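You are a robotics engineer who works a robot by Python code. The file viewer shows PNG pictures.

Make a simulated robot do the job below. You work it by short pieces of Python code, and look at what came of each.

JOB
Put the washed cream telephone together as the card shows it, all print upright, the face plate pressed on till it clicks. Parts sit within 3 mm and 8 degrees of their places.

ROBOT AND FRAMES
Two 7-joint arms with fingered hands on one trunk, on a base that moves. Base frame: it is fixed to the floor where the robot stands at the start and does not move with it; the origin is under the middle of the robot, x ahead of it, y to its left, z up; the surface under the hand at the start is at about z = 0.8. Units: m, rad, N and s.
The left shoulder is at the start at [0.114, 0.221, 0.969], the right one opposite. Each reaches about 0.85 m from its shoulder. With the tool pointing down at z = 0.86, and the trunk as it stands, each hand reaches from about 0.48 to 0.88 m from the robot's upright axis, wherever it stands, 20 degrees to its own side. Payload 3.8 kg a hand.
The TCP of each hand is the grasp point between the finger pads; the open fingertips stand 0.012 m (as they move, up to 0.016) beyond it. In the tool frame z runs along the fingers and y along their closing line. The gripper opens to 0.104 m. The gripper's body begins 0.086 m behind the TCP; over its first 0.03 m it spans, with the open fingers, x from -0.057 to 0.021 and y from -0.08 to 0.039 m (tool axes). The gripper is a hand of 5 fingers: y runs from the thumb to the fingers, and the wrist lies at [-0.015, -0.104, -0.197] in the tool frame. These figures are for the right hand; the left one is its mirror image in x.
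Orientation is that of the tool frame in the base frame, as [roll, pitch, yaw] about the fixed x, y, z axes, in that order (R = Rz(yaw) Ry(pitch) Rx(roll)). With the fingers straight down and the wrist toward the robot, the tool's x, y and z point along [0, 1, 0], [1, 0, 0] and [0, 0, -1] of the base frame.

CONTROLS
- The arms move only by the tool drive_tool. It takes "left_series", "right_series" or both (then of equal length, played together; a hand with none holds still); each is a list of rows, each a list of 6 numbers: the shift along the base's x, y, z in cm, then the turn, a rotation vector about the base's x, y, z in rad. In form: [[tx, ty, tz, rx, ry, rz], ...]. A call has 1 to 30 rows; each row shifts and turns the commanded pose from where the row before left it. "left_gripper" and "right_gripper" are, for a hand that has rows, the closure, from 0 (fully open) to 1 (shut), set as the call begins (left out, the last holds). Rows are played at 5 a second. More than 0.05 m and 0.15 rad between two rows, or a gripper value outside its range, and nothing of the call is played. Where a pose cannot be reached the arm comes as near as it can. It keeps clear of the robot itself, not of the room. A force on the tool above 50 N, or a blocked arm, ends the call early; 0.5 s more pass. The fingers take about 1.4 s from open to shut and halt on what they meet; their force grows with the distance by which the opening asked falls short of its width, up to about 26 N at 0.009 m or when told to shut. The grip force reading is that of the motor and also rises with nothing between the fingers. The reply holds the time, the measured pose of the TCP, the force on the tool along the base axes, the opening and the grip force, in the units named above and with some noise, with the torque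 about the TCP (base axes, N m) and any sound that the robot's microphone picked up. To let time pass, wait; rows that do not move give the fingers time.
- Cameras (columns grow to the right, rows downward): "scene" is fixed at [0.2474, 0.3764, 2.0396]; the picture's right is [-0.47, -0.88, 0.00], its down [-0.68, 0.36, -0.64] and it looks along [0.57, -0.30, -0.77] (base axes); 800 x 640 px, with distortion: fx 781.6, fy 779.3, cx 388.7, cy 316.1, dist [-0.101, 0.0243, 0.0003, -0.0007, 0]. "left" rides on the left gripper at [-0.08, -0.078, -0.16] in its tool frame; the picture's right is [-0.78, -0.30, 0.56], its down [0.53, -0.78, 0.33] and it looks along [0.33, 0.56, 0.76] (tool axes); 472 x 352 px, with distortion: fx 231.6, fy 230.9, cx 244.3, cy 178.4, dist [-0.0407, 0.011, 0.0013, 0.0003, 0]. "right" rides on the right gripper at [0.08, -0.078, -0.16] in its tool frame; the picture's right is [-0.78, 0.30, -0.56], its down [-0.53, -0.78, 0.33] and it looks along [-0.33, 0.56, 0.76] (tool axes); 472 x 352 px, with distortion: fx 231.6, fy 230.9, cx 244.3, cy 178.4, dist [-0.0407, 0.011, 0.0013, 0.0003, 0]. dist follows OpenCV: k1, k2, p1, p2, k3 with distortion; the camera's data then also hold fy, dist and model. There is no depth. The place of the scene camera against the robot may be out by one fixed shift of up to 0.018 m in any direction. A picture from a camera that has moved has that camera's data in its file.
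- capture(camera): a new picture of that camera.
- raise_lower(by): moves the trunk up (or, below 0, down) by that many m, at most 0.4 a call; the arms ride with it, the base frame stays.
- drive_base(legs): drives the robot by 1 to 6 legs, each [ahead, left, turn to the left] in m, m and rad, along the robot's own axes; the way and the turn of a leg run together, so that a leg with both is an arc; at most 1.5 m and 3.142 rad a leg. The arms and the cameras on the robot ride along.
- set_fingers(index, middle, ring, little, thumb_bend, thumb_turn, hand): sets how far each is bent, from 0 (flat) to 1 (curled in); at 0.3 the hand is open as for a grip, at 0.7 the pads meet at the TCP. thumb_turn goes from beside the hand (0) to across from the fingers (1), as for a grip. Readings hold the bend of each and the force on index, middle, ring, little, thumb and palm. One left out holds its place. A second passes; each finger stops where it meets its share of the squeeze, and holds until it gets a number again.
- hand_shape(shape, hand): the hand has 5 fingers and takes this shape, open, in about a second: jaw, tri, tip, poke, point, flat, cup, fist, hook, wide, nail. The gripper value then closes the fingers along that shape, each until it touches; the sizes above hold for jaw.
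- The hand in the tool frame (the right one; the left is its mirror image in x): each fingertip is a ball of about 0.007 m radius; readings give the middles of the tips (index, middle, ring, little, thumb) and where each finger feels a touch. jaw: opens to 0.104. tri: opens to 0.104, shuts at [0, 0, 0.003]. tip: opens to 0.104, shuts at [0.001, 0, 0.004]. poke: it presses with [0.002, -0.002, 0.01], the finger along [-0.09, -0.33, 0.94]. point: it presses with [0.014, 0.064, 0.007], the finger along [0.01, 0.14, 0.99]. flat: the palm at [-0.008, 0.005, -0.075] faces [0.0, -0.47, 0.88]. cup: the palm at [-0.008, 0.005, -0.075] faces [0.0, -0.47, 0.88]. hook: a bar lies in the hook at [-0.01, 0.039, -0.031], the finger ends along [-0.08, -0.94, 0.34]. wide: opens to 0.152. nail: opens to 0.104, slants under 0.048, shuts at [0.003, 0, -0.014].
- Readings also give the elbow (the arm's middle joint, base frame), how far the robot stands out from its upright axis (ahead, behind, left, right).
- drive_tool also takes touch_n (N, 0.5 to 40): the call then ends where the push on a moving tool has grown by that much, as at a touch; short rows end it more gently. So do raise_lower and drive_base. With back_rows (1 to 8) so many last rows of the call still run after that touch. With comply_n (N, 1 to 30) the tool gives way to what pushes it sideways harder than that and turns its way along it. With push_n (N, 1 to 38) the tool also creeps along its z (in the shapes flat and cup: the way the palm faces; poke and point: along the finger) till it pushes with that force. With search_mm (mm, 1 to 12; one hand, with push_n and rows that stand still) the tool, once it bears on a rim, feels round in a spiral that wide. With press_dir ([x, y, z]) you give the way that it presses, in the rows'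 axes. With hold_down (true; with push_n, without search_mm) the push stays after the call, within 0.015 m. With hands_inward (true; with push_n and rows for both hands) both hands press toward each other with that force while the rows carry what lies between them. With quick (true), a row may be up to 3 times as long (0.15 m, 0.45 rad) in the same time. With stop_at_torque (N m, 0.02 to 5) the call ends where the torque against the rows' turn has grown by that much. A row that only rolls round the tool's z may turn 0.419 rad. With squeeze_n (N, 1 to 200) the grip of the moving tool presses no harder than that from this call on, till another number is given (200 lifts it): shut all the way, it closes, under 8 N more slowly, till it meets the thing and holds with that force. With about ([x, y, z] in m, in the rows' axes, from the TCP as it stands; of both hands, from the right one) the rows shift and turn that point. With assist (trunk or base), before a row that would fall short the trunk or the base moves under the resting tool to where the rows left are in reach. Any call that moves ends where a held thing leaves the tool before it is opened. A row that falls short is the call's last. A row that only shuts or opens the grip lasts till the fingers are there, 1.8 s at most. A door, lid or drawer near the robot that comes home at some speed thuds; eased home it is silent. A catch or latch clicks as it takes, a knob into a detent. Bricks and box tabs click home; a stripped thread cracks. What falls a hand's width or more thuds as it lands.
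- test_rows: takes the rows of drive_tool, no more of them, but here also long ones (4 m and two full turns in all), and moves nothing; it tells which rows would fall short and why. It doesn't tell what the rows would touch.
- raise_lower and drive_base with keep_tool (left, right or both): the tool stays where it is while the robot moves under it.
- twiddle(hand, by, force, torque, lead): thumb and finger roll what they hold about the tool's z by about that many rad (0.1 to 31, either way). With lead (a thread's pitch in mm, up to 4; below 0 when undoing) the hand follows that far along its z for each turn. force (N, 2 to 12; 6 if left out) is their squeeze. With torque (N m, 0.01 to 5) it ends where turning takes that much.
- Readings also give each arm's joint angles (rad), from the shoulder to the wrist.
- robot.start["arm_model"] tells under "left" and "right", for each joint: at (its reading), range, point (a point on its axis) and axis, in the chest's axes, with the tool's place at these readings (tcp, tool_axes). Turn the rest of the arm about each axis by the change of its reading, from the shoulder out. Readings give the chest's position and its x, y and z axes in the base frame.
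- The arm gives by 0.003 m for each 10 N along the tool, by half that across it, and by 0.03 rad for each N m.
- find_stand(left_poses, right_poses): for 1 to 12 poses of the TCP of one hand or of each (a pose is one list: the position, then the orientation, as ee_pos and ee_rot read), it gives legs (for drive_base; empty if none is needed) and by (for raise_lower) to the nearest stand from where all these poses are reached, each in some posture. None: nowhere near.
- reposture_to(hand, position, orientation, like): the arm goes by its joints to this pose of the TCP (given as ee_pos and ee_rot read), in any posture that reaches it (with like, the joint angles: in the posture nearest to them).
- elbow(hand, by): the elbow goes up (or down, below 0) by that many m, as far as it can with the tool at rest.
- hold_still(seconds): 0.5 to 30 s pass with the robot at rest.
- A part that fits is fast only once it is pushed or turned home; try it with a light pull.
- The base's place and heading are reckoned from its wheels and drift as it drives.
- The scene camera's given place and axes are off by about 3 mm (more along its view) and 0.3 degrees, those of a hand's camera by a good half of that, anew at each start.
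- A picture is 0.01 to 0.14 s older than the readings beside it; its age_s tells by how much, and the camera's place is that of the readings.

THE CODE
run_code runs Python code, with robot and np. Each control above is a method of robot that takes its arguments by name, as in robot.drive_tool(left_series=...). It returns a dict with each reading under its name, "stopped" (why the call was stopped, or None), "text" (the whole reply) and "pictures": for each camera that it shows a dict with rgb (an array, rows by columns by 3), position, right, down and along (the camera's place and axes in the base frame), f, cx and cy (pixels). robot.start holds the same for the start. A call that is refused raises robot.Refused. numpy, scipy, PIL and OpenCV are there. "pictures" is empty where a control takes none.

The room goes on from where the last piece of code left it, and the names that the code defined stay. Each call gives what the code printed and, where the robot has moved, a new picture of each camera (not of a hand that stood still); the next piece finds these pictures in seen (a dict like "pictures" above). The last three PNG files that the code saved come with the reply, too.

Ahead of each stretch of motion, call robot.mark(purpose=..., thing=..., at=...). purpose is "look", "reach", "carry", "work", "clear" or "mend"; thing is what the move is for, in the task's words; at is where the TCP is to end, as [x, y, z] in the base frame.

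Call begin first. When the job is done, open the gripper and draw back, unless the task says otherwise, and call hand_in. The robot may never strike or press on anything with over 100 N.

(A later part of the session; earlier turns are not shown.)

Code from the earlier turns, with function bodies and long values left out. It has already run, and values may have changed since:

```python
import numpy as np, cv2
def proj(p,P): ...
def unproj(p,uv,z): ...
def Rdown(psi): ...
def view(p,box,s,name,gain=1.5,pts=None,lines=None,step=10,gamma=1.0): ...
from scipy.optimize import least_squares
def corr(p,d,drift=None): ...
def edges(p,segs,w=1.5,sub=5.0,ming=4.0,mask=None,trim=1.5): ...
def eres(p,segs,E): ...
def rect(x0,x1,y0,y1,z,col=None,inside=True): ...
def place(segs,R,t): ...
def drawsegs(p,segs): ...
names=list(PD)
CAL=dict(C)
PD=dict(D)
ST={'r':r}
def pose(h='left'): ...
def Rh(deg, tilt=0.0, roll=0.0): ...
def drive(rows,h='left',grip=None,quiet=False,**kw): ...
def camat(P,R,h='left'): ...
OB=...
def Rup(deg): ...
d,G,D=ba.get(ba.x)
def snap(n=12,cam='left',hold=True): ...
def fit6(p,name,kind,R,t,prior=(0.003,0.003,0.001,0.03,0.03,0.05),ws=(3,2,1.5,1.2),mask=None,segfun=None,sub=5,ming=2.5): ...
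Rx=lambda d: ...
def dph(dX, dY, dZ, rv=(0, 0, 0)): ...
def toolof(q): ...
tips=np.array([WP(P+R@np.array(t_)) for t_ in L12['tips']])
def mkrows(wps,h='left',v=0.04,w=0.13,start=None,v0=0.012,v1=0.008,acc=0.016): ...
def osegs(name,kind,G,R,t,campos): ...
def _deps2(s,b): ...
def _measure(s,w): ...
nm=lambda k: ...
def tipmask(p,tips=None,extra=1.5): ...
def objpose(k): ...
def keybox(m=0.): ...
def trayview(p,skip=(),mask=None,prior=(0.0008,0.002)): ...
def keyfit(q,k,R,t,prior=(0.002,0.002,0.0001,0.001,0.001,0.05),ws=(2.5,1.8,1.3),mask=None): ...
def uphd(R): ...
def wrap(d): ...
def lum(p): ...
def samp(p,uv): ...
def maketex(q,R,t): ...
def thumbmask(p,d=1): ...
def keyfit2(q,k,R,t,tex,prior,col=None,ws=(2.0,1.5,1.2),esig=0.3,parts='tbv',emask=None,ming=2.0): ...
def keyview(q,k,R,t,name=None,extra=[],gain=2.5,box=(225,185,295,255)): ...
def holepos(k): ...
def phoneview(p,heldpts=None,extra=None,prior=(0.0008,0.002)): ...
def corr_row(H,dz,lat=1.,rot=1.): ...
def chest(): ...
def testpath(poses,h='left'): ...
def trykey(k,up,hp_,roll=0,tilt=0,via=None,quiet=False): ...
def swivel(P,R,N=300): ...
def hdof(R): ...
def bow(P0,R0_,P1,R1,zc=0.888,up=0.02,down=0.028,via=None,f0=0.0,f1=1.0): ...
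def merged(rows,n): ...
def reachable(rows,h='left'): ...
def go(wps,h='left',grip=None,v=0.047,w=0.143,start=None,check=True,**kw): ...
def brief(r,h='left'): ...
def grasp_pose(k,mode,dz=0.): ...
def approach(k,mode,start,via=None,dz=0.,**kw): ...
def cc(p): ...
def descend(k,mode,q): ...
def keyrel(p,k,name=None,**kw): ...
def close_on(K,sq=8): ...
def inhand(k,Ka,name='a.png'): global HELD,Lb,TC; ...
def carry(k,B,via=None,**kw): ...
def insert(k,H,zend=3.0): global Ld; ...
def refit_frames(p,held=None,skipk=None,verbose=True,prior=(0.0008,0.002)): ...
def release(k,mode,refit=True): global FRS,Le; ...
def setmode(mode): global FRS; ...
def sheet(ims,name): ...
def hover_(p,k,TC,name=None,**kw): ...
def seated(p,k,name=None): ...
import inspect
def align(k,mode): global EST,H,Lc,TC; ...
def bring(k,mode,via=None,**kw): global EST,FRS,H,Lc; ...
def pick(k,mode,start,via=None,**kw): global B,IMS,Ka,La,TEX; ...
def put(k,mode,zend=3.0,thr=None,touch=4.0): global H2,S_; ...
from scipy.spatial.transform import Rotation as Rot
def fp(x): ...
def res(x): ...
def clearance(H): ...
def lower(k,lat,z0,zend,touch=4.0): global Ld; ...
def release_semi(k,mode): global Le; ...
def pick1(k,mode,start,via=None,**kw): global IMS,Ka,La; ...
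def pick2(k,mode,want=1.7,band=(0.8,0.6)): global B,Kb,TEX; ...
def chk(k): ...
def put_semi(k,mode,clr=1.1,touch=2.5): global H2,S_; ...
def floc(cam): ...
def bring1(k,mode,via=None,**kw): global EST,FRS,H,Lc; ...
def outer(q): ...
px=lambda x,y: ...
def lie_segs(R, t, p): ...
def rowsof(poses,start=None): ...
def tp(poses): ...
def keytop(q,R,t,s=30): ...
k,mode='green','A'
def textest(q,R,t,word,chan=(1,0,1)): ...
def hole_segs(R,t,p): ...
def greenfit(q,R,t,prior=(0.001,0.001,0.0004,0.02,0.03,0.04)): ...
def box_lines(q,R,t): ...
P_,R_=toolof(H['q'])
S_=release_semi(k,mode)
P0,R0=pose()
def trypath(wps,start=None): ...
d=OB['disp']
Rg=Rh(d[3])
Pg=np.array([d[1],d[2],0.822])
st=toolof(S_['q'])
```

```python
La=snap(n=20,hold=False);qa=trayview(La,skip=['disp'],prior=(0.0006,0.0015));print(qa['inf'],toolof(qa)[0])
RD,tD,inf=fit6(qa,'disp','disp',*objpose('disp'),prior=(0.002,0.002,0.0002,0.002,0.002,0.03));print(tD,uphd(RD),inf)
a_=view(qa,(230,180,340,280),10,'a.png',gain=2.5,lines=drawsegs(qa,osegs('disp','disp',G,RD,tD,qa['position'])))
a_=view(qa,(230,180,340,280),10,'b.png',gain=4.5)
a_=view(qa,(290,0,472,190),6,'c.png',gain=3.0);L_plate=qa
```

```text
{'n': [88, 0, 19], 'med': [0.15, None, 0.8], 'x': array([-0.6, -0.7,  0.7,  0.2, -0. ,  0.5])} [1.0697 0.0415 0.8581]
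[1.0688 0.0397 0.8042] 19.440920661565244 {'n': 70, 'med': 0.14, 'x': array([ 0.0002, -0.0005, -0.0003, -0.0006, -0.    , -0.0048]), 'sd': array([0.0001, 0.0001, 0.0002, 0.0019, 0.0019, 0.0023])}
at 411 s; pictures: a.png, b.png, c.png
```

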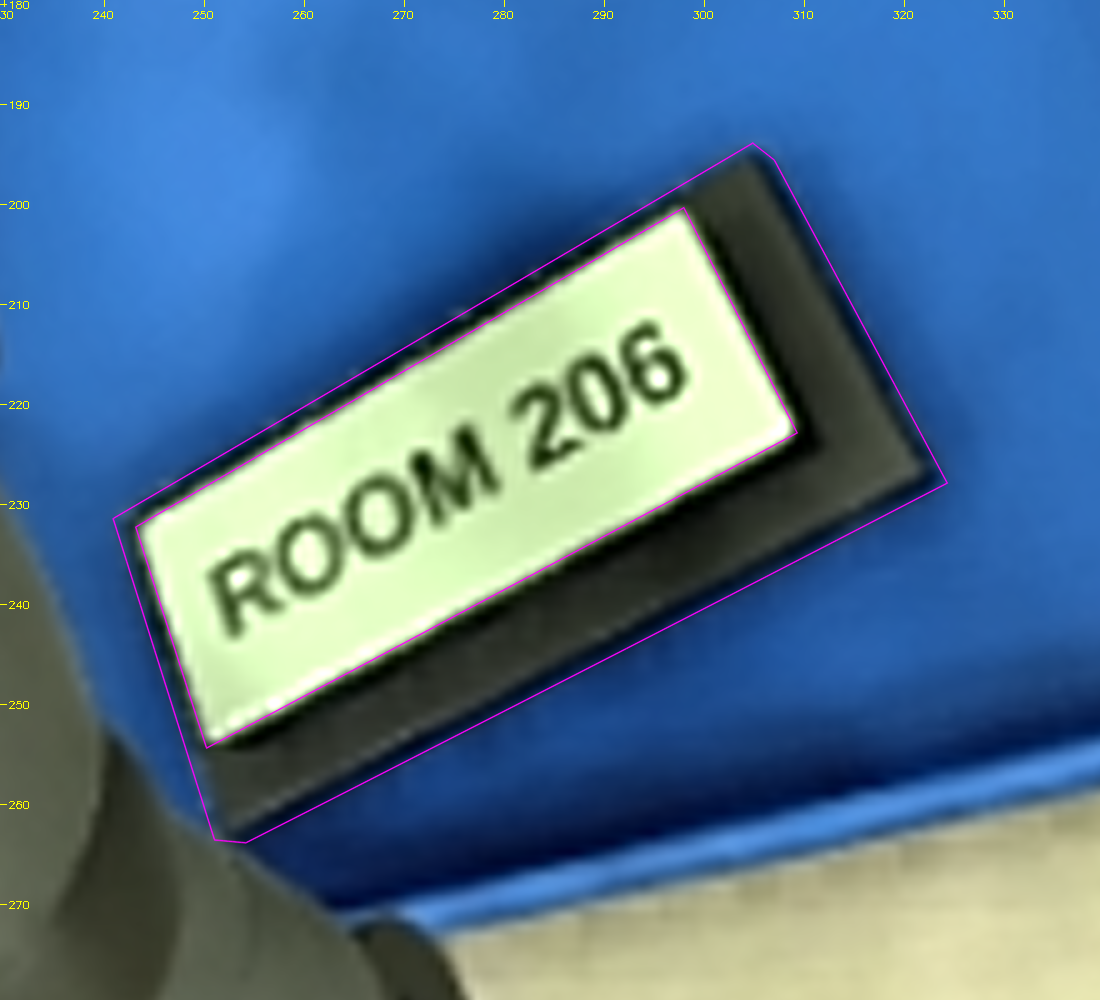

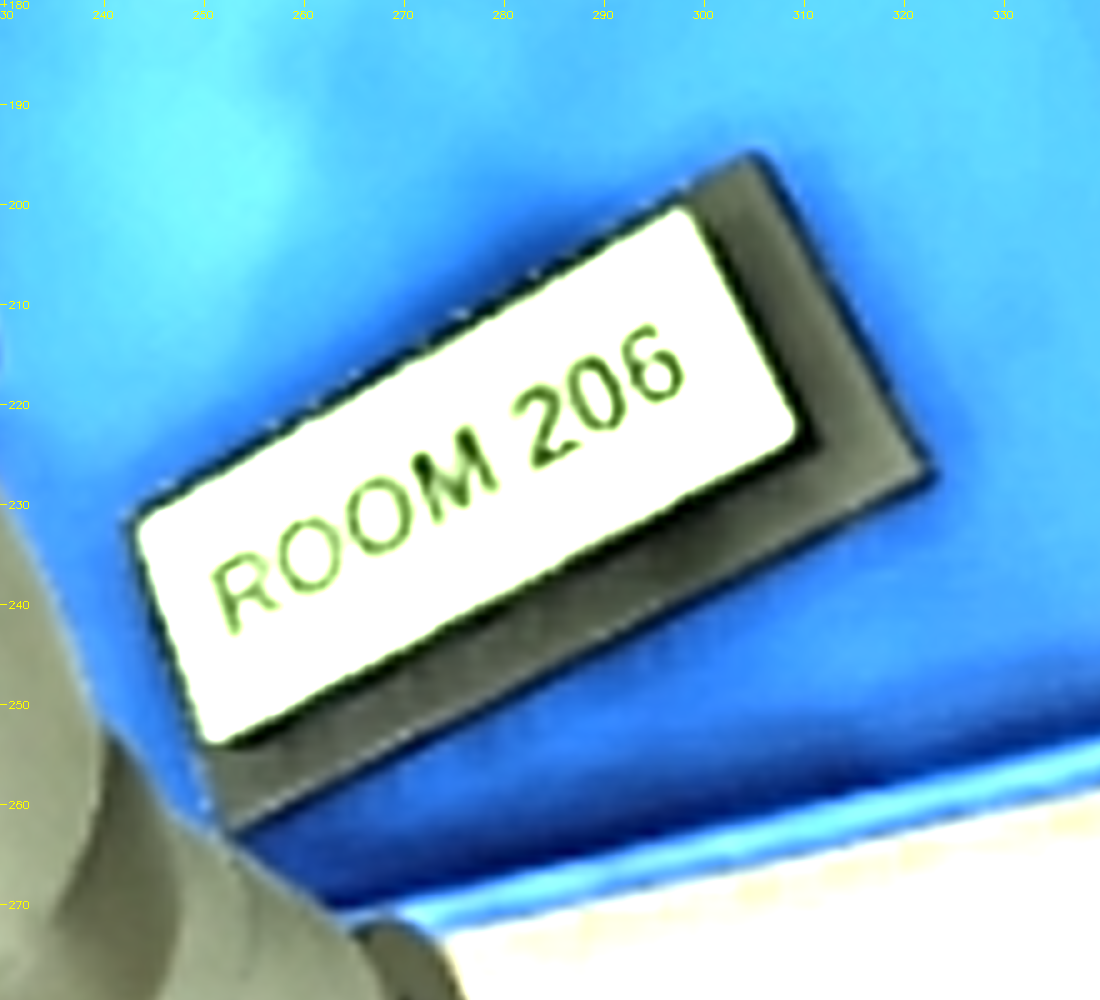

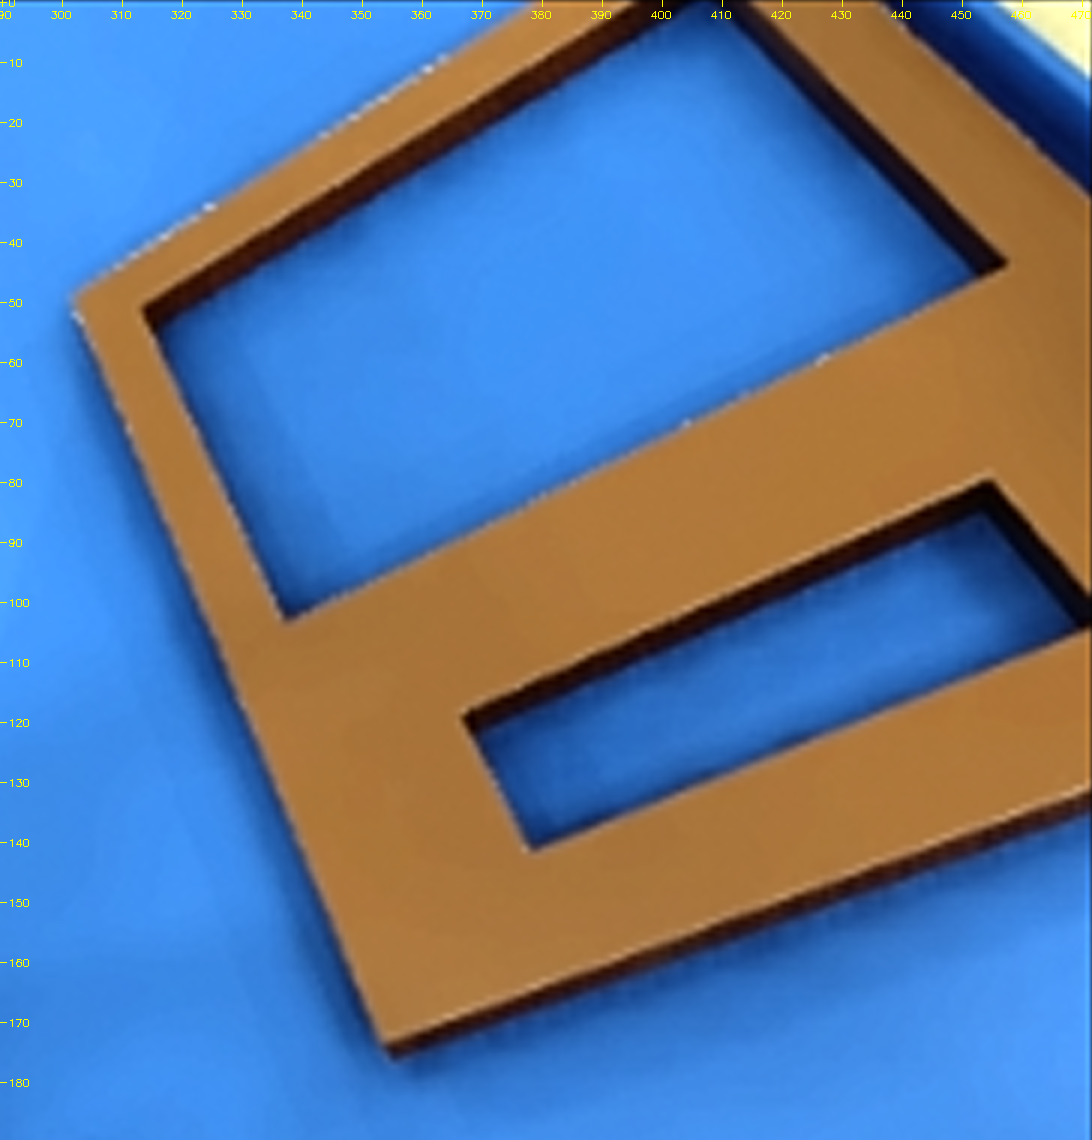

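```python
OB['disp'][1:]=[tD[0],tD[1],uphd(RD)];d=OB['disp'];Rg=Rh(d[3]-0.5)
go([(np.array([d[1],d[2],0.834]),Rg)],start=toolof(qa),grip=0.70,v=0.008)
La=snap();print(ST['r']['text'][:620]);qa=trayview(La,skip=['disp'],prior=(0.0006,0.0015));print(qa['inf'],toolof(qa)[0])
RD,tD,inf=fit6(qa,'disp','disp',*objpose('disp'),prior=(0.002,0.002,0.0002,0.002,0.002,0.03));print(tD,uphd(RD),inf)
P_,R_=toolof(qa);tips=np.array(La['tips'])
a_=view(qa,(215,175,325,275),10,'a.png',gain=3.5,pts=proj(qa,tips[[0,4]]@R_.T+P_),lines=drawsegs(qa,osegs('disp','disp',G,RD,tD,qa['position'])),gamma=0.8)
```

```text
Traceback (most recent call last):
  File "code113", line 2, in <module>
    go([(np.array([d[1],d[2],0.834]),Rg)],start=toolof(qa),grip=0.70,v=0.008)
    ~~^^^^^^^^^^^^^^^^^^^^^^^^^^^^^^^^^^^^^^^^^^^^^^^^^^^^^^^^^^^^^^^^^^^^^^^
  File "code55", line 33, in go
    if not ok: raise RuntimeError(t)
               ^^^^^^^^^^^^^^^^^^^^^
RuntimeError: left hand would fall short: row 6, 7, 8, 9, 10, 11, 12, 13, 14, 15, 16, 17, 18, 19, 20, 21, 22 (row 6: joint 3, 6 at its end (1 is at the shoulder); short by 0.001 m and 0.087 rad; the last pose is in reach with the trunk moved by -0.05 m; with assist the robot looks for a place from which the rows are in reach)
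left fingertips at the last pose, as now bent (base frame): [[1.114, 0.074, 0.834], [1.071, 0.029, 0.785], [1.077, 0.014, 0.776], [1.084, 0.005, 0.77], [1.022, 0.002, 0.834]]
at 411 s; pictures: scene
```

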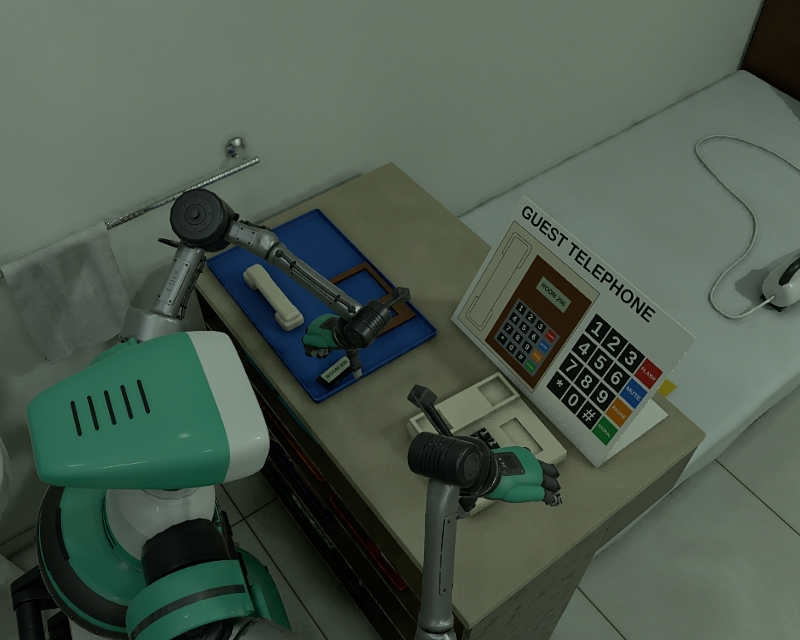

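```python
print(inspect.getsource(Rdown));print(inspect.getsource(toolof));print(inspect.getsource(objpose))
import types
used=set()
for n_,f_ in list(globals().items()):
    if isinstance(f_,types.FunctionType) and f_.__code__.co_filename.startswith('code'):
        def names(c):
            s=set(c.co_names)
            for k_ in c.co_consts:
                if isinstance(k_,types.CodeType): s|=names(k_)
            return s
        used|=names(f_.__code__)
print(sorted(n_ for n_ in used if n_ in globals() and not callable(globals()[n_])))
```

```text
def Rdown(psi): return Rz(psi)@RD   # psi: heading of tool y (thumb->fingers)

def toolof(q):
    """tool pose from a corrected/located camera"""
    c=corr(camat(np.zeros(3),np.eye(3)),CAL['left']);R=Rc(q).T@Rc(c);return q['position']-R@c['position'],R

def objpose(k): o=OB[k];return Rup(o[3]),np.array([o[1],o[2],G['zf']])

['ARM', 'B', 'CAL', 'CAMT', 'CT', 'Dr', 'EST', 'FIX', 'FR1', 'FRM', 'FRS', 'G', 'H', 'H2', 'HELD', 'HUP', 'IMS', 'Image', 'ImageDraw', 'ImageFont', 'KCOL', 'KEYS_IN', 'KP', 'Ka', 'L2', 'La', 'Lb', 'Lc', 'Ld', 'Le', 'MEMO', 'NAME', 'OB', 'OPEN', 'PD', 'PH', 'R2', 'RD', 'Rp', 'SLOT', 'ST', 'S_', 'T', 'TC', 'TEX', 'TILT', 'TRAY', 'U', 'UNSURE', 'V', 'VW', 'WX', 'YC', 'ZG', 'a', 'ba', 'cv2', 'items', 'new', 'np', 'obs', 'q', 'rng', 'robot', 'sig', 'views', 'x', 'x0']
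at 411 s; pictures: none, as the robot has not moved
```

```python
RDi=RD.copy();RD=np.array([[0,1.,0],[1,0,0],[0,0,-1]])
Rg=Rh(d[3]-0.5);assert np.linalg.norm(Rot.from_matrix(Rg@pose()[1].T).as_rotvec())<0.05
go([(np.array([d[1],d[2],0.834]),Rg)],start=toolof(qa),grip=0.70,v=0.008)
La=snap();print(ST['r']['text'][:620]);qa=trayview(La,skip=['disp'],prior=(0.0006,0.0015));print(qa['inf'],toolof(qa)[0])
RDi,tD,inf=fit6(qa,'disp','disp',*objpose('disp'),prior=(0.002,0.002,0.0002,0.002,0.002,0.03));print(tD,uphd(RDi),inf)
P_,R_=toolof(qa);tips=np.array(La['tips'])
a_=view(qa,(215,175,325,275),10,'a.png',gain=3.5,pts=proj(qa,tips[[0,4]]@R_.T+P_),lines=drawsegs(qa,osegs('disp','disp',G,RDi,tD,qa['position'])),gamma=0.8)
```

```text
t 412.3  P [1.066  0.0396 0.8334] hd 19.3 w 0.0406 ff [0.0, 0.0, 0.0, 0.1, 0.1, 0.0] elb [1.23 0.18 1.12] q [ 2.69  0.67 -2.23  1.97  1.98 -1.89  3.02] 
time: 412.8
left_ee_pos: [1.0661, 0.0396, 0.8336]
left_ee_rot: [3.139, -0.002, 1.907]
left_wrist_force: [0.3, -0.5, 0.5]
left_mean force: [0.01, -0.19, -0.14]
left_ft_torque: [-0.04, 0.01, 0.01]
left_gripper_width: 0.0324
left_grip_force: 0.0
left_shape: nail
left_bend: [0.7, 0.93, 0.95, 0.96, 0.49, 1.0]
left_finger forces: [0.0, 0.1, 0.0, 0.0, 0.0, 0.0]
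left_fingertips: [[-0.0012, 0.0218, -0.0145], [0.0084, -0.0045, -0.0486], [0.0253, -0.0079, -0.0557], [0.0367, -0.0081, -0.062], [-0.0022, -0.0257, -0.015]]
left_joint angles: [2.69, 0.668, -2.232, 1.972, 1.977, -1.89, 3.016]
left_elbow: [1.231, 0.1845, 1.122]
ri
{'n': [81, 0, 18], 'med': [0.16, None, 0.63], 'x': array([ 0. ,  0.1,  1. ,  1.2, -0.8, -1. ])} [1.0672 0.0394 0.8325]
[1.0687 0.0398 0.8044] 19.540951202372923 {'n': 55, 'med': 0.19, 'x': array([-0.0001,  0.0001, -0.0001,  0.0009, -0.0008,  0.0017]), 'sd': array([0.0001, 0.0001, 0.0002, 0.002 , 0.0019, 0.003 ])}
at 413 s; pictures: scene, left, a.png
```

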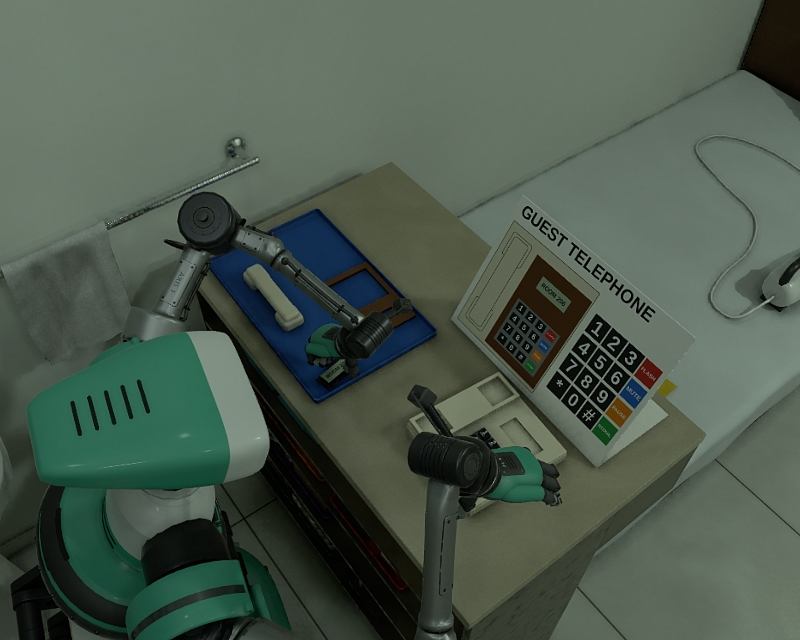

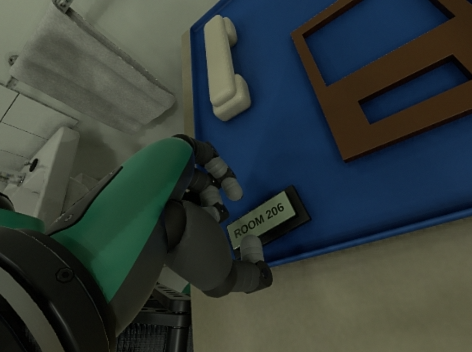

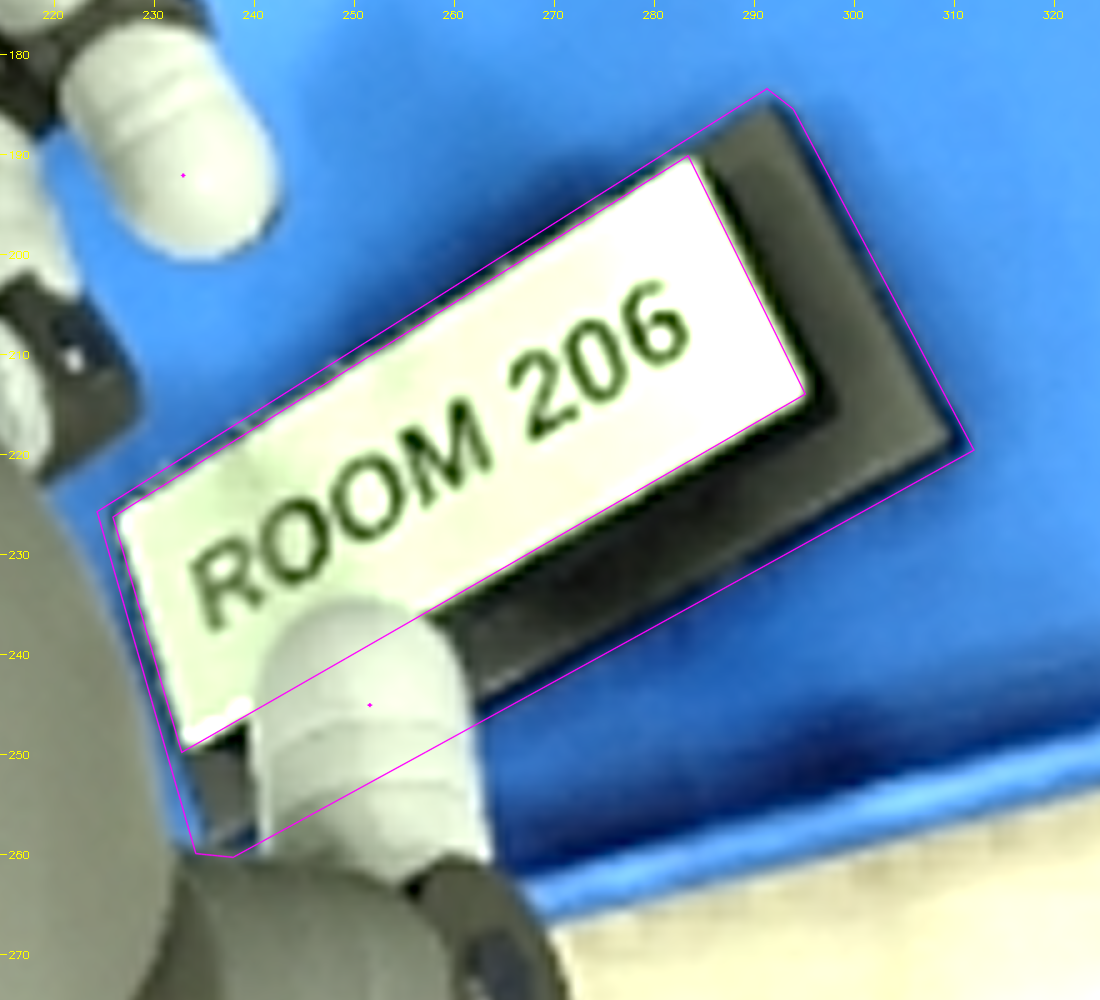

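```python
qt=corr(camat(np.zeros(3),np.eye(3)),CAL['left'])
def toolray(uv,xp):
    f=lambda v:proj(qt,np.array([xp,v[0],v[1]]))-np.array(uv);return least_squares(f,[0,-0.02]).x*1000
for nme,uv,xp in [('mid joint pin',(222,210),0.002),('mid joint low edge',(228.5,215),0.004),('mid joint low edge',(228.5,215),0.0085)]: print(nme,toolray(uv,xp).round(1))
a_=view(La,(170,130,290,300),7,'a.png',gain=3.5,gamma=0.8)
# heights of the display from two views
def dsegs(Gx):
    s=rect(-Gx['ga'],Gx['ga'],-Gx['gb'],Gx['gb'],Gx['gh'],(1,1,1))
    f=rect(-Gx['da'],Gx['da'],-Gx['db'],Gx['db'],Gx['dh'],(1,0.6,0));g=rect(-Gx['ga'],Gx['ga'],-Gx['gb'],Gx['gb'],Gx['dh'],(1,1,1),False)
    return s+f[:2]+g[:2]+rect(-Gx['da'],Gx['da'],-Gx['db'],Gx['db'],Gx['dh'],(0,-0.4,-1))[2:]
ks=['ga','gb','gh','da','db','dh']
def mk(x): return dict(zip(ks,x[:6])),Rup(x[8]),np.array([x[6],x[7],G['zf']])
for q_ in (L_plate,qa):
    x=np.r_[[G[k_] for k_ in ks],tD[:2],uphd(RDi)];x0_=x.copy();m=q_['mask'].copy();m[232:,238:266]=1 if q_ is qa else m[232:,238:266]
    for w in (2,1.3):
        Gx,R_,t_=mk(x);E=edges(q_,place(dsegs(Gx),R_,t_),w=w,sub=4,ming=1.5,mask=m)
        f=lambda x:np.r_[eres(q_,place(dsegs(mk(x)[0]),*mk(x)[1:]),E)/0.2,(x[2]-x0_[2])/0.0001,(x[5]-x0_[5])/0.003];x=least_squares(f,x,x_scale=[1e-3]*8+[1],loss='soft_l1').x
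    print((x[:6]*1000).round(2),x[6:],[sum(e[0]==i for e in E) for i in range(10)])
```

```text
mid joint pin [  1.3 -32.9]
mid joint low edge [  0.6 -23. ]
mid joint low edge [  4.9 -15.6]
[32.88 11.82 14.24 39.24 17.66  6.14] [ 1.0687  0.0395 19.4849] [15, 5, 15, 5, 17, 8, 15, 5, 17, 5]
[ 7.96 11.88 14.24 14.48 17.94  6.29] [ 1.0769  0.016  19.6989] [3, 5, 3, 3, 7, 9, 2, 5, 6, 2]
at 413 s; pictures: a.png
```

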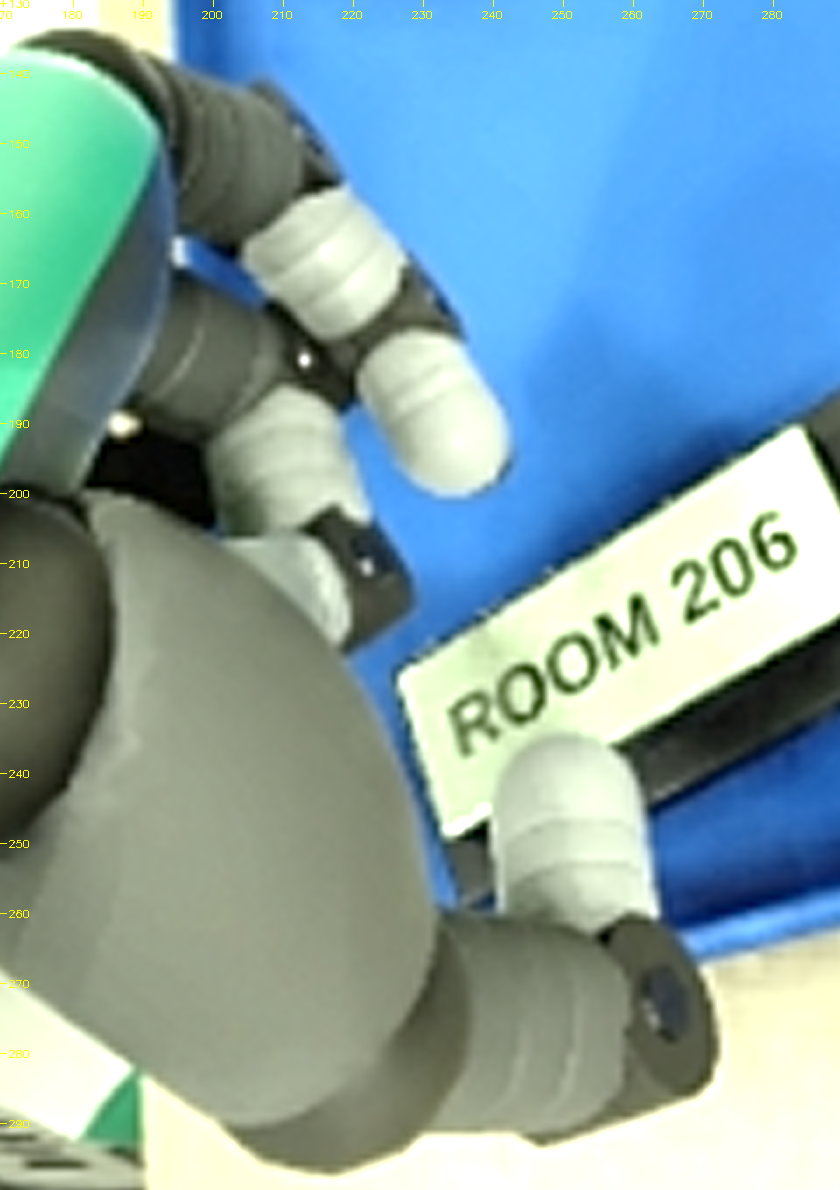

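```python
for xp in (-0.008,-0.010,-0.012): print('thumb IP pin',xp,toolray((264,273),xp).round(1))
for xp in (-0.004,-0.006): print('index DIP pin',xp,toolray((231,172),xp).round(1))
P_,R_=toolof(qa)
for uv in ((275,263.5),(300,257),(320,251.5)):
    w_=np.ravel(unproj(qa,np.array(uv,float),0.8157));print('rim',w_,((w_-tD)@RDi*1000).round(1))
print(OB['tray'])
```

```text
thumb IP pin -0.008 [-48.2 -22. ]
thumb IP pin -0.01 [-49.  -25.9]
thumb IP pin -0.012 [-49.9 -29.8]
index DIP pin -0.004 [ 43.2 -11.1]
index DIP pin -0.006 [ 39.9 -15.1]
rim [1.0324 0.0273 0.8157] [ -0.3 -38.4  11.4]
rim [1.0357 0.0059 0.8157] [ 21.  -42.4  11.4]
rim [ 1.0383 -0.0098  0.8157] [ 36.6 -45.2  11.4]
['tray', np.float64(1.2654415477266148), np.float64(-0.005319024831021025), np.float64(8.437876389019245)]
at 413 s; pictures: none, as the robot has not moved
```

```python
MID=np.array([-0.0017,-0.0017,0])
Rg=Rh(uphd(RDi)-0.3);xy=(tD-Rg@MID)[:2]
go([(np.r_[xy,0.8125],Rg)],start=toolof(qa),grip=0.735,v=0.008)
La=snap();tips=np.array(La['tips']);qa=trayview(La,skip=['disp'],prior=(0.0006,0.0015));P_,R_=toolof(qa)
def tipmask2(p):
    m=p['mask'].copy();tips=np.array(p['tips'])
    def circ(P,rad):
        c=proj(qt,P);rr=rad*231/np.linalg.norm(P-qt['position'])+1.5;an=np.linspace(0,6.3,16);return c+rr*np.c_[np.cos(an),np.sin(an)]
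    def hull(pts): cv2.fillPoly(m,[cv2.convexHull(np.round(np.vstack(pts)).astype(np.int32))],1)
    m[:]=0;cv2.fillPoly(m,[np.array([(0,220),(45,225),(108,158),(150,133),(182,130),(210,138),(222,200),(231,212),(222,228),(234,250),(250,296),(205,298),(168,275),(152,312),(122,352),(0,352)],np.int32)],1)
    j=tips[4]+[0,-0.0235,-0.009];hull([circ(tips[4],0.0073),circ(j,0.009)]);hull([circ(j,0.011),[(205,296),(215,250)]])
    j=tips[0]+[0,0.02,-0.005];hull([circ(tips[0],0.0073),circ(j,0.008)]);hull([circ(j,0.008),[(190,135),(210,138),(195,200)]])
    return m
La['mask']=tipmask2(La);qa=trayview(La,skip=['disp'],prior=(0.0006,0.0015));P_,R_=toolof(qa)
RDi,tD,inf=fit6(qa,'disp','disp',RDi,tD,prior=(0.002,0.002,0.0002,0.002,0.002,0.03));print(tD,uphd(RDi),inf['n'],inf['med'],P_)
bl=(tips[[0,4]]@R_.T+P_-tD)@RDi*1000;print('balls in display frame',bl.round(1))
e=bl.mean(0);assert abs(e[1])<2.2 and abs(e[0])<4
c=-(RDi@np.r_[e[0]*0.5,e[1]*0.8,0])/10;n=int(np.ceil((e[2]-13.4+2.0)/1.0))
r=drive([[c[0],c[1],-0.05,0,0,0]]+[[0,0,-0.1,0,0,0]]*n,touch_n=2.5)
Lb=snap();brief(ST['r']);Lb['mask']=tipmask2(Lb);qb=trayview(Lb,skip=['disp'],prior=(0.0006,0.0015));P_,R_=toolof(qb);tips=np.array(Lb['tips']);print(tips[[0,4]],'balls',((tips[[0,4]]@R_.T+P_-tD)@RDi*1000).round(1))
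a_=view(qb,(205,165,315,285),9,'a.png',gain=3.0,lines=drawsegs(qb,osegs('disp','disp',G,RDi,tD,qb['position'])),gamma=0.8)
```

```text
t 414.0  P [1.0685 0.0423 0.8113] hd 19.1 w 0.0278 ff [0.0, 0.1, 0.1, 0.0, 0.0, 0.0] elb [1.23 0.18 1.13] q [ 2.72  0.63 -2.33  2.    1.98 -1.79  3.01] 
[1.069  0.0399 0.8043] 19.43775027839574 49 0.29 [1.0705 0.0416 0.8114]
balls in display frame [[  1.4  22.7  21.3]
 [  0.6 -18.9  22.2]]
t 417.2 STOP stopped in row 11 (left hand): the force on the tool changed by as much as was asked; the  P [1.0677 0.042  0.8055] hd 19.1 w 0.0274 ff [0.0, 0.1, 0.1, 0.1, 1.8, 0.0] elb [1.22 0.18 1.13] q [ 2.73  0.62 -2.35  2.    1.98 -1.76  3.02] {'left_touch': [None, None, None, None, [0.0005, -0.0355, -0.0097]]}
t 417.7  P [1.0677 0.0419 0.8055] hd 19.1 w 0.0274 ff [0.1, 0.1, 0.0, 0.0, 1.7, 0.0] elb [1.22 0.18 1.13] q [ 2.73  0.62 -2.35  2.    1.98 -1.76  3.02] {'left_mean force': [0.37, 0.78, 1.81], 'left_touch': [None, None, None, None, [0.0002, -0.0362, -0.0098]]}
[[-0.0025  0.0206 -0.0143]
 [-0.0024 -0.0214 -0.015 ]] balls [[  1.1  21.8  15.6]
 [  0.8 -20.2  16.6]]
at 418 s; pictures: scene, left, a.png
```

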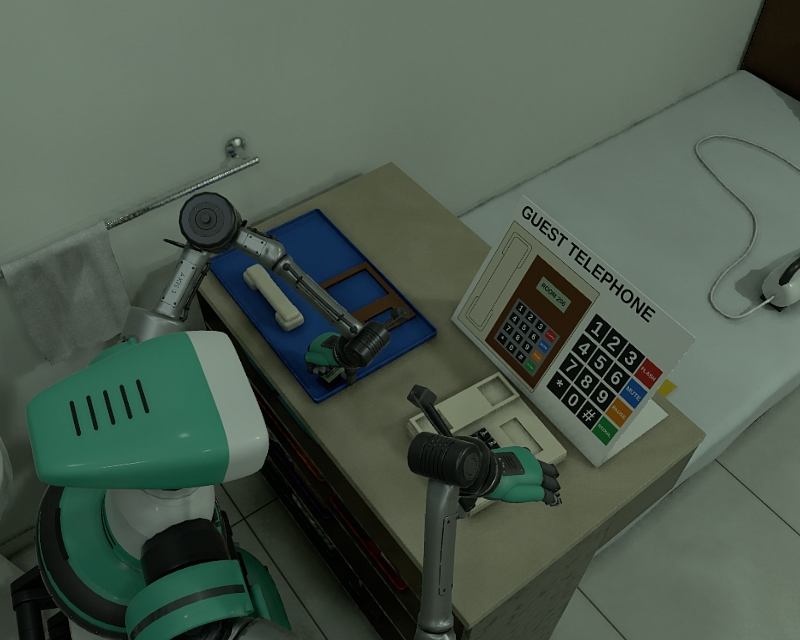

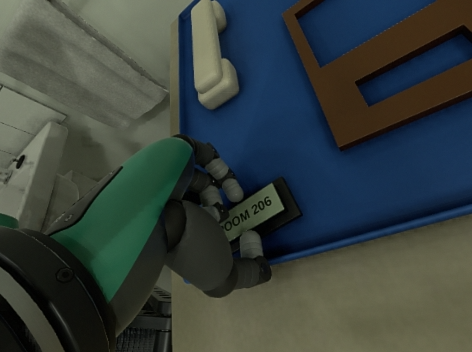

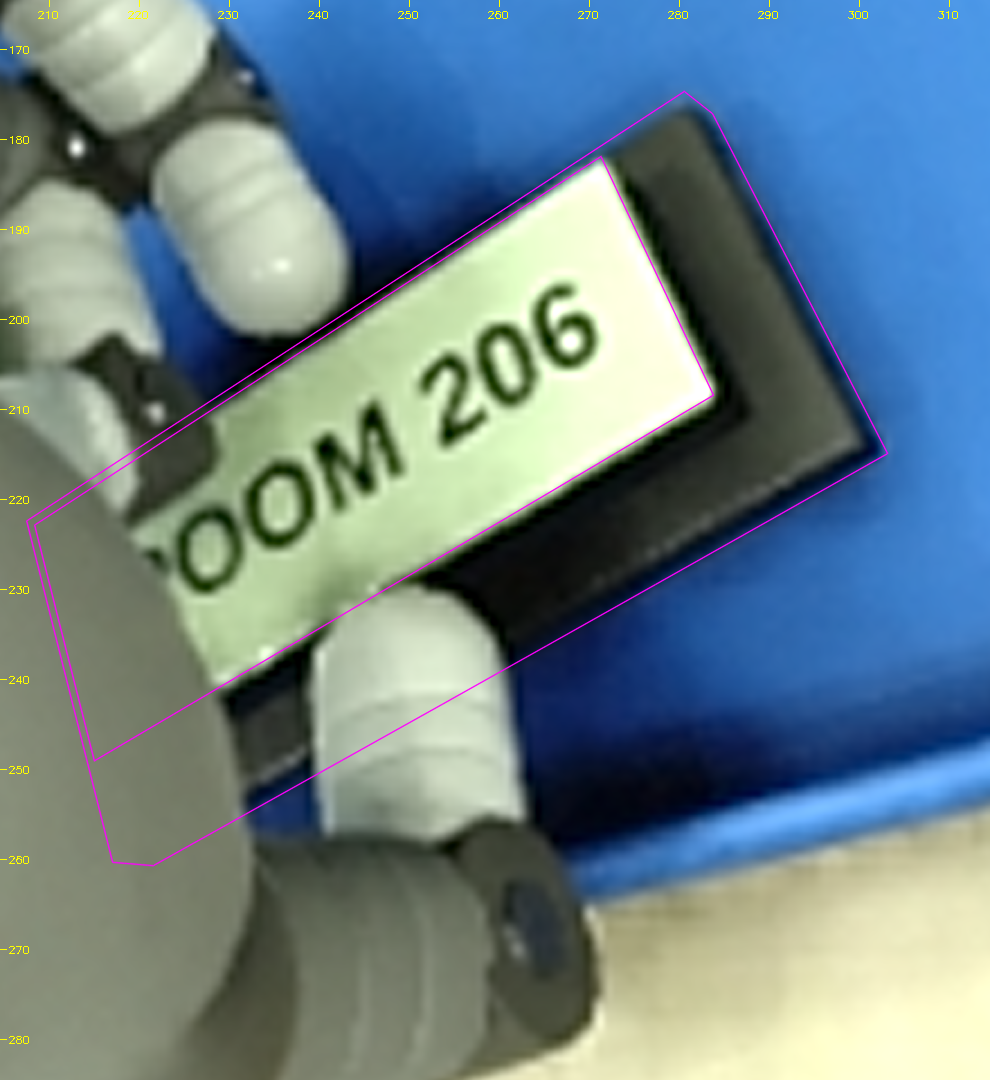

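```python
u=RDi[:,1];dv=lambda s,z=0:[float(u[0]*s/10),float(u[1]*s/10),z/10,0,0,0]
rows=[dv(1.5,0.7),dv(3,0),dv(5,0),dv(6,0),dv(6,-0.3),dv(3.5,-0.4),dv(0,0),dv(-1.8,0)]
print(reachable(rows+[dv(0,-4)])[1][:200])
robot.mark(purpose='work',thing='display',at=[float(v) for v in pose()[0]+u*0.023])
r=drive(rows,touch_n=5.0)
La=snap();brief(ST['r']);La['mask']=tipmask2(La);qa=trayview(La,skip=['disp'],prior=(0.0006,0.0015));P_,R_=toolof(qa);tips=np.array(La['tips'])
t0_=P_+R_@np.array([tips[[0,4],0].mean(),tips[[0,4],1].mean(),0]);t0_[2]=G['zf']
RDi,tD,inf=fit6(qa,'disp','disp',RDi,t0_,prior=(0.003,0.003,0.0002,0.002,0.002,0.08),ws=(5,3,2,1.3));print(tD,uphd(RDi),inf['n'],inf['med'],P_)
print('balls in display frame',((tips[[0,4]]@R_.T+P_-tD)@RDi*1000).round(1))
a_=view(qa,(205,165,315,285),9,'a.png',gain=3.0,lines=drawsegs(qa,osegs('disp','disp',G,RDi,tD,qa['position'])),gamma=0.8)
```

```text
every row is in reach
left fingertips at the last pose, as now bent (base frame): [[1.111, 0.054, 0.815], [1.084, 0.057, 0.849], [1.075, 0.071, 0.857], [1.071, 0.081, 0.863], [1.07, 0.04, 0.816]]
t 419.7  P [1.0903 0.0507 0.8047] hd 19.1 w 0.0285 ff [0.1, 0.1, 0.1, 0.0, 0.0, 0.1] elb [1.24 0.19 1.12] q [ 2.73  0.71 -2.36  2.06  1.93 -1.79  3.02] 
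t 420.2  P [1.0903 0.0506 0.8045] hd 19.1 w 0.0285 ff [0.0, 0.1, 0.0, 0.0, 0.1, 0.1] elb [1.24 0.19 1.12] q [ 2.73  0.71 -2.36  2.06  1.93 -1.79  3.02] {'left_mean force': [-0.06, -0.2, -0.18]}
[1.0898 0.0485 0.8043] 17.586121364863573 46 0.19 [1.0913 0.0512 0.8045]
balls in display frame [[ -0.2  23.   14.3]
 [  0.8 -19.   15.3]]
at 420 s; pictures: scene, left, a.png
```

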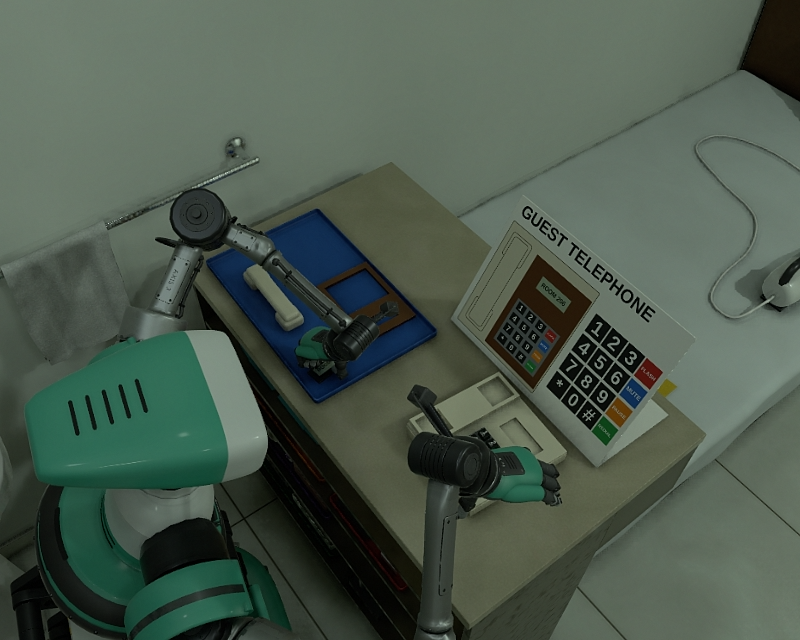

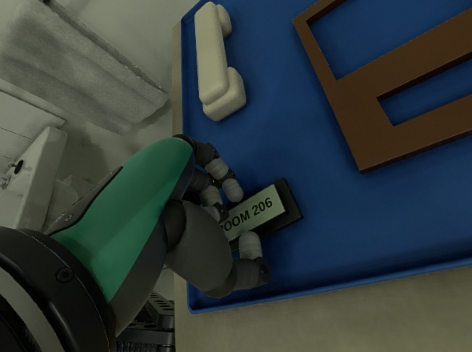

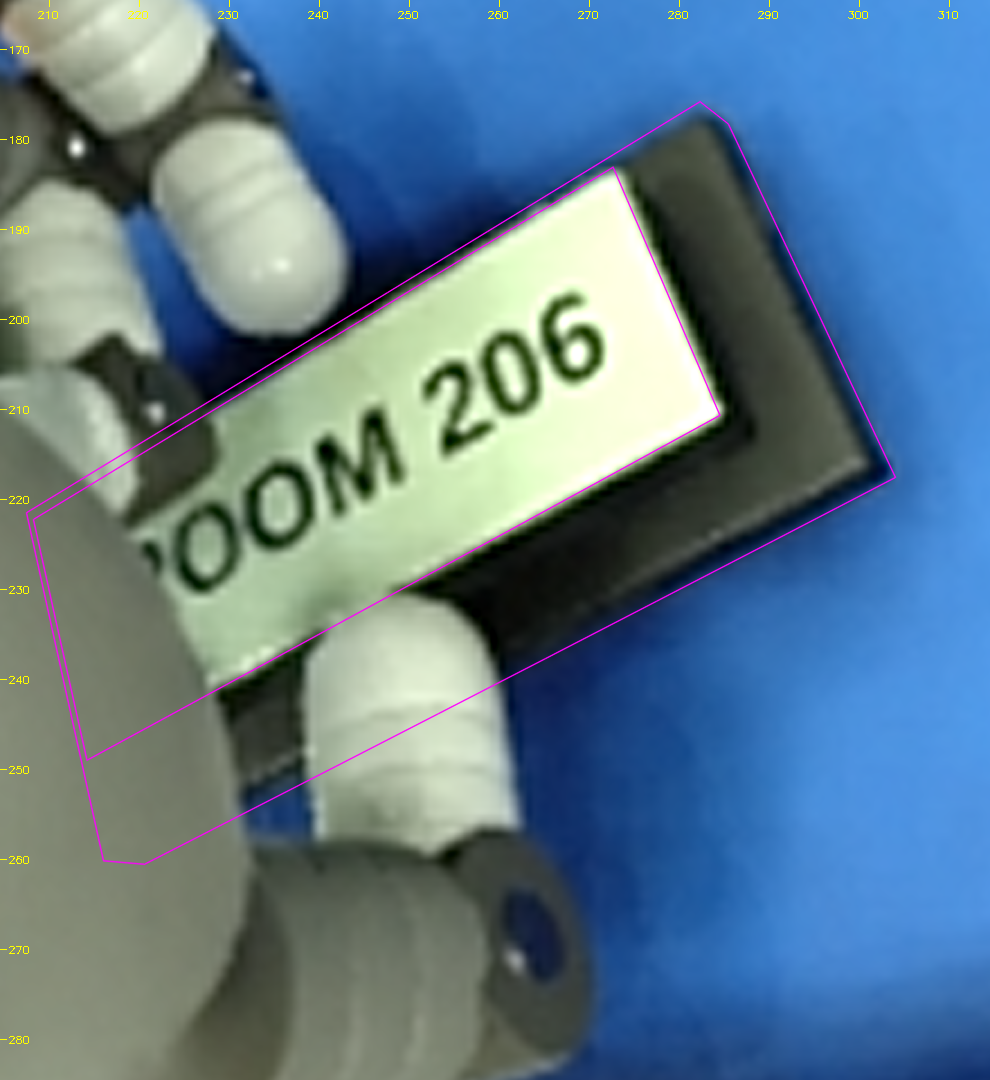

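```python
u=RDi[:,1];rv=RDi[:,0]*np.radians(1.0)+[0,0,np.radians(-1.3)]
robot.mark(purpose='reach',thing='display',at=[float(v) for v in pose()[0]-[0,0,0.002]])
r0=dv(-1.7,-0.2);r0[3:]=[float(v) for v in rv]
r=drive([r0]+[dv(0,-0.6)]*6,touch_n=2.5)
Lb=snap();brief(ST['r']);Lb['mask']=tipmask2(Lb);qb=trayview(Lb,skip=['disp'],prior=(0.0006,0.0015));P_,R_=toolof(qb);tips=np.array(Lb['tips']);print(tips[[0,4]],'balls',((tips[[0,4]]@R_.T+P_-tD)@RDi*1000).round(1))
for t_ in ST['r'].get('left_touch') or []:
    if t_: print('touch',((R_@np.array(t_)+P_-tD)@RDi*1000).round(1))
```

```text
t 422.4 STOP stopped in row 7 (left hand): the force on the tool changed by as much as was asked; the c P [1.0879 0.0501 0.803 ] hd 17.8 w 0.0284 ff [2.3, 0.0, 0.1, 0.0, 0.0, 0.0] elb [1.24 0.19 1.12] q [ 2.72  0.69 -2.36  2.06  1.92 -1.79  3.01] {'left_touch': [[-0.0059, 0.0171, -0.0067], None, None, None, None]}
t 422.9  P [1.0878 0.0502 0.8032] hd 17.8 w 0.0283 ff [2.6, 0.0, 0.0, 0.0, 0.0, 0.1] elb [1.24 0.19 1.12] q [ 2.72  0.69 -2.36  2.06  1.92 -1.79  3.01] {'left_mean force': [0.47, 0.03, 2.32], 'left_touch': [[-0.0056, 0.0172, -0.0069], None, None, None, None]}
[[-0.0025  0.0206 -0.0143]
 [-0.0024 -0.0214 -0.015 ]] balls [[  0.7  20.1  13. ]
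 [  0.8 -21.9  13.1]]
touch [ 3.9 16.8  5.5]
at 423 s; pictures: scene
```

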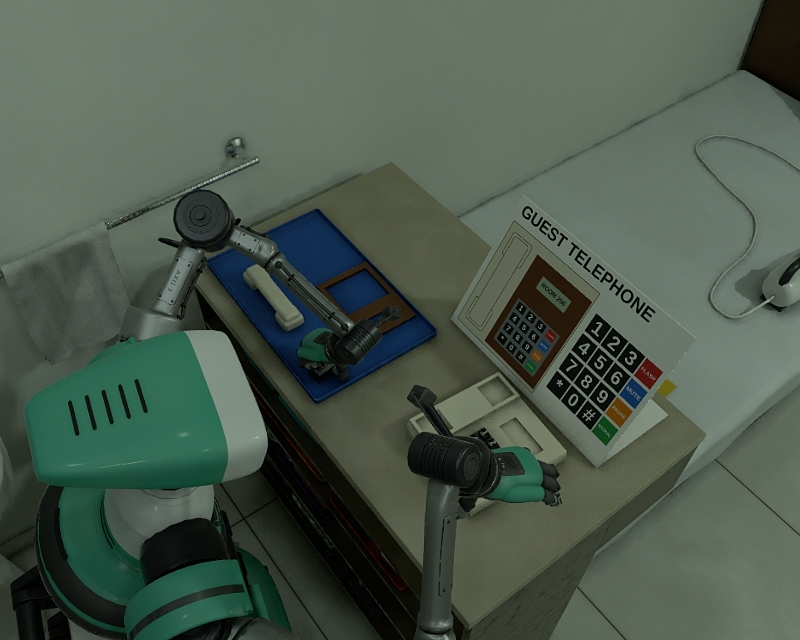

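```python
r=drive([dv(0.6,0.3),[0]*6,[0]*6],grip=1.0,squeeze_n=5,push_n=3);print(r['text'][:200])
def state(tD,RDi,skip='disp'):
    L=snap();brief(ST['r']);L['mask']=tipmask2(L);q_=trayview(L,skip=[skip],prior=(0.0006,0.0015));P_,R_=toolof(q_);tips=np.array(L['tips'])
    R2_,t2_,inf=fit6(q_,skip,skip,RDi,tD,prior=(0.002,0.002,0.0003,0.005,0.005,0.03));print(t2_,uphd(R2_),inf['n'],inf['med'],'tool',P_)
    print(tips[[0,4]],'balls',((tips[[0,4]]@R_.T+P_-t2_)@R2_*1000).round(1))
    for t_ in ST['r'].get('left_touch') or []:
        if t_: print('touch',((R_@np.array(t_)+P_-t2_)@R2_*1000).round(1))
    return L,q_,R2_,t2_
Lb,qb,RDi,tD=state(tD,RDi)
a_=view(qb,(205,165,315,285),9,'a.png',gain=3.0,lines=drawsegs(qb,osegs('disp','disp',G,RDi,tD,qb['position'])),gamma=0.8)
```

```text
t 424.4  P [1.0885 0.0494 0.8024] hd 17.8 w 0.0196 ff [7.0, 0.0, 0.0, 0.0, 6.8, 0.0] elb [1.24 0.19 1.13] q [ 2.72  0.69 -2.36  2.06  1.92 -1.79  3.01] {'left_mean force': [-1.23, 0.05, 3.51], 'left_touch': [[-0.0025, 0.0119, -0.0115], None, None, None, [-0.0015, -0.0118, -0.0122]]}
time: 424.4
left_ee_pos: [1.0885, 0.0494, 0.8024]
left_ee_rot: [3.124, 0.001, 1.882]
left_wrist_force: [-1.1, 0.6, 3.7]
left_mean force: [-1.23, 0.05, 3.51]
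left_ft_torque: [-0.02, -0.04, 0.02]
left_g
t 425.0  P [1.0885 0.0493 0.8024] hd 17.8 w 0.0196 ff [7.0, 0.1, 0.0, 0.0, 6.9, 0.0] elb [1.24 0.19 1.13] q [ 2.72  0.69 -2.36  2.06  1.92 -1.79  3.01] {'left_mean force': [-1.12, 0.08, 3.45], 'left_touch': [[-0.0028, 0.0117, -0.0117], None, None, None, [-0.0014, -0.0117, -0.0121]]}
[1.0885 0.0476 0.8041] 16.960027722100016 41 0.22 tool [1.089  0.0504 0.8026]
[[-0.0039  0.0177 -0.0143]
 [-0.0027 -0.0178 -0.0156]] balls [[  1.1  18.9  12.9]
 [  0.4 -16.6  13.9]]
touch [ 0.1 12.9 10.2]
touch [ -1.  -10.5  10.4]
at 425 s; pictures: scene, left, a.png
```

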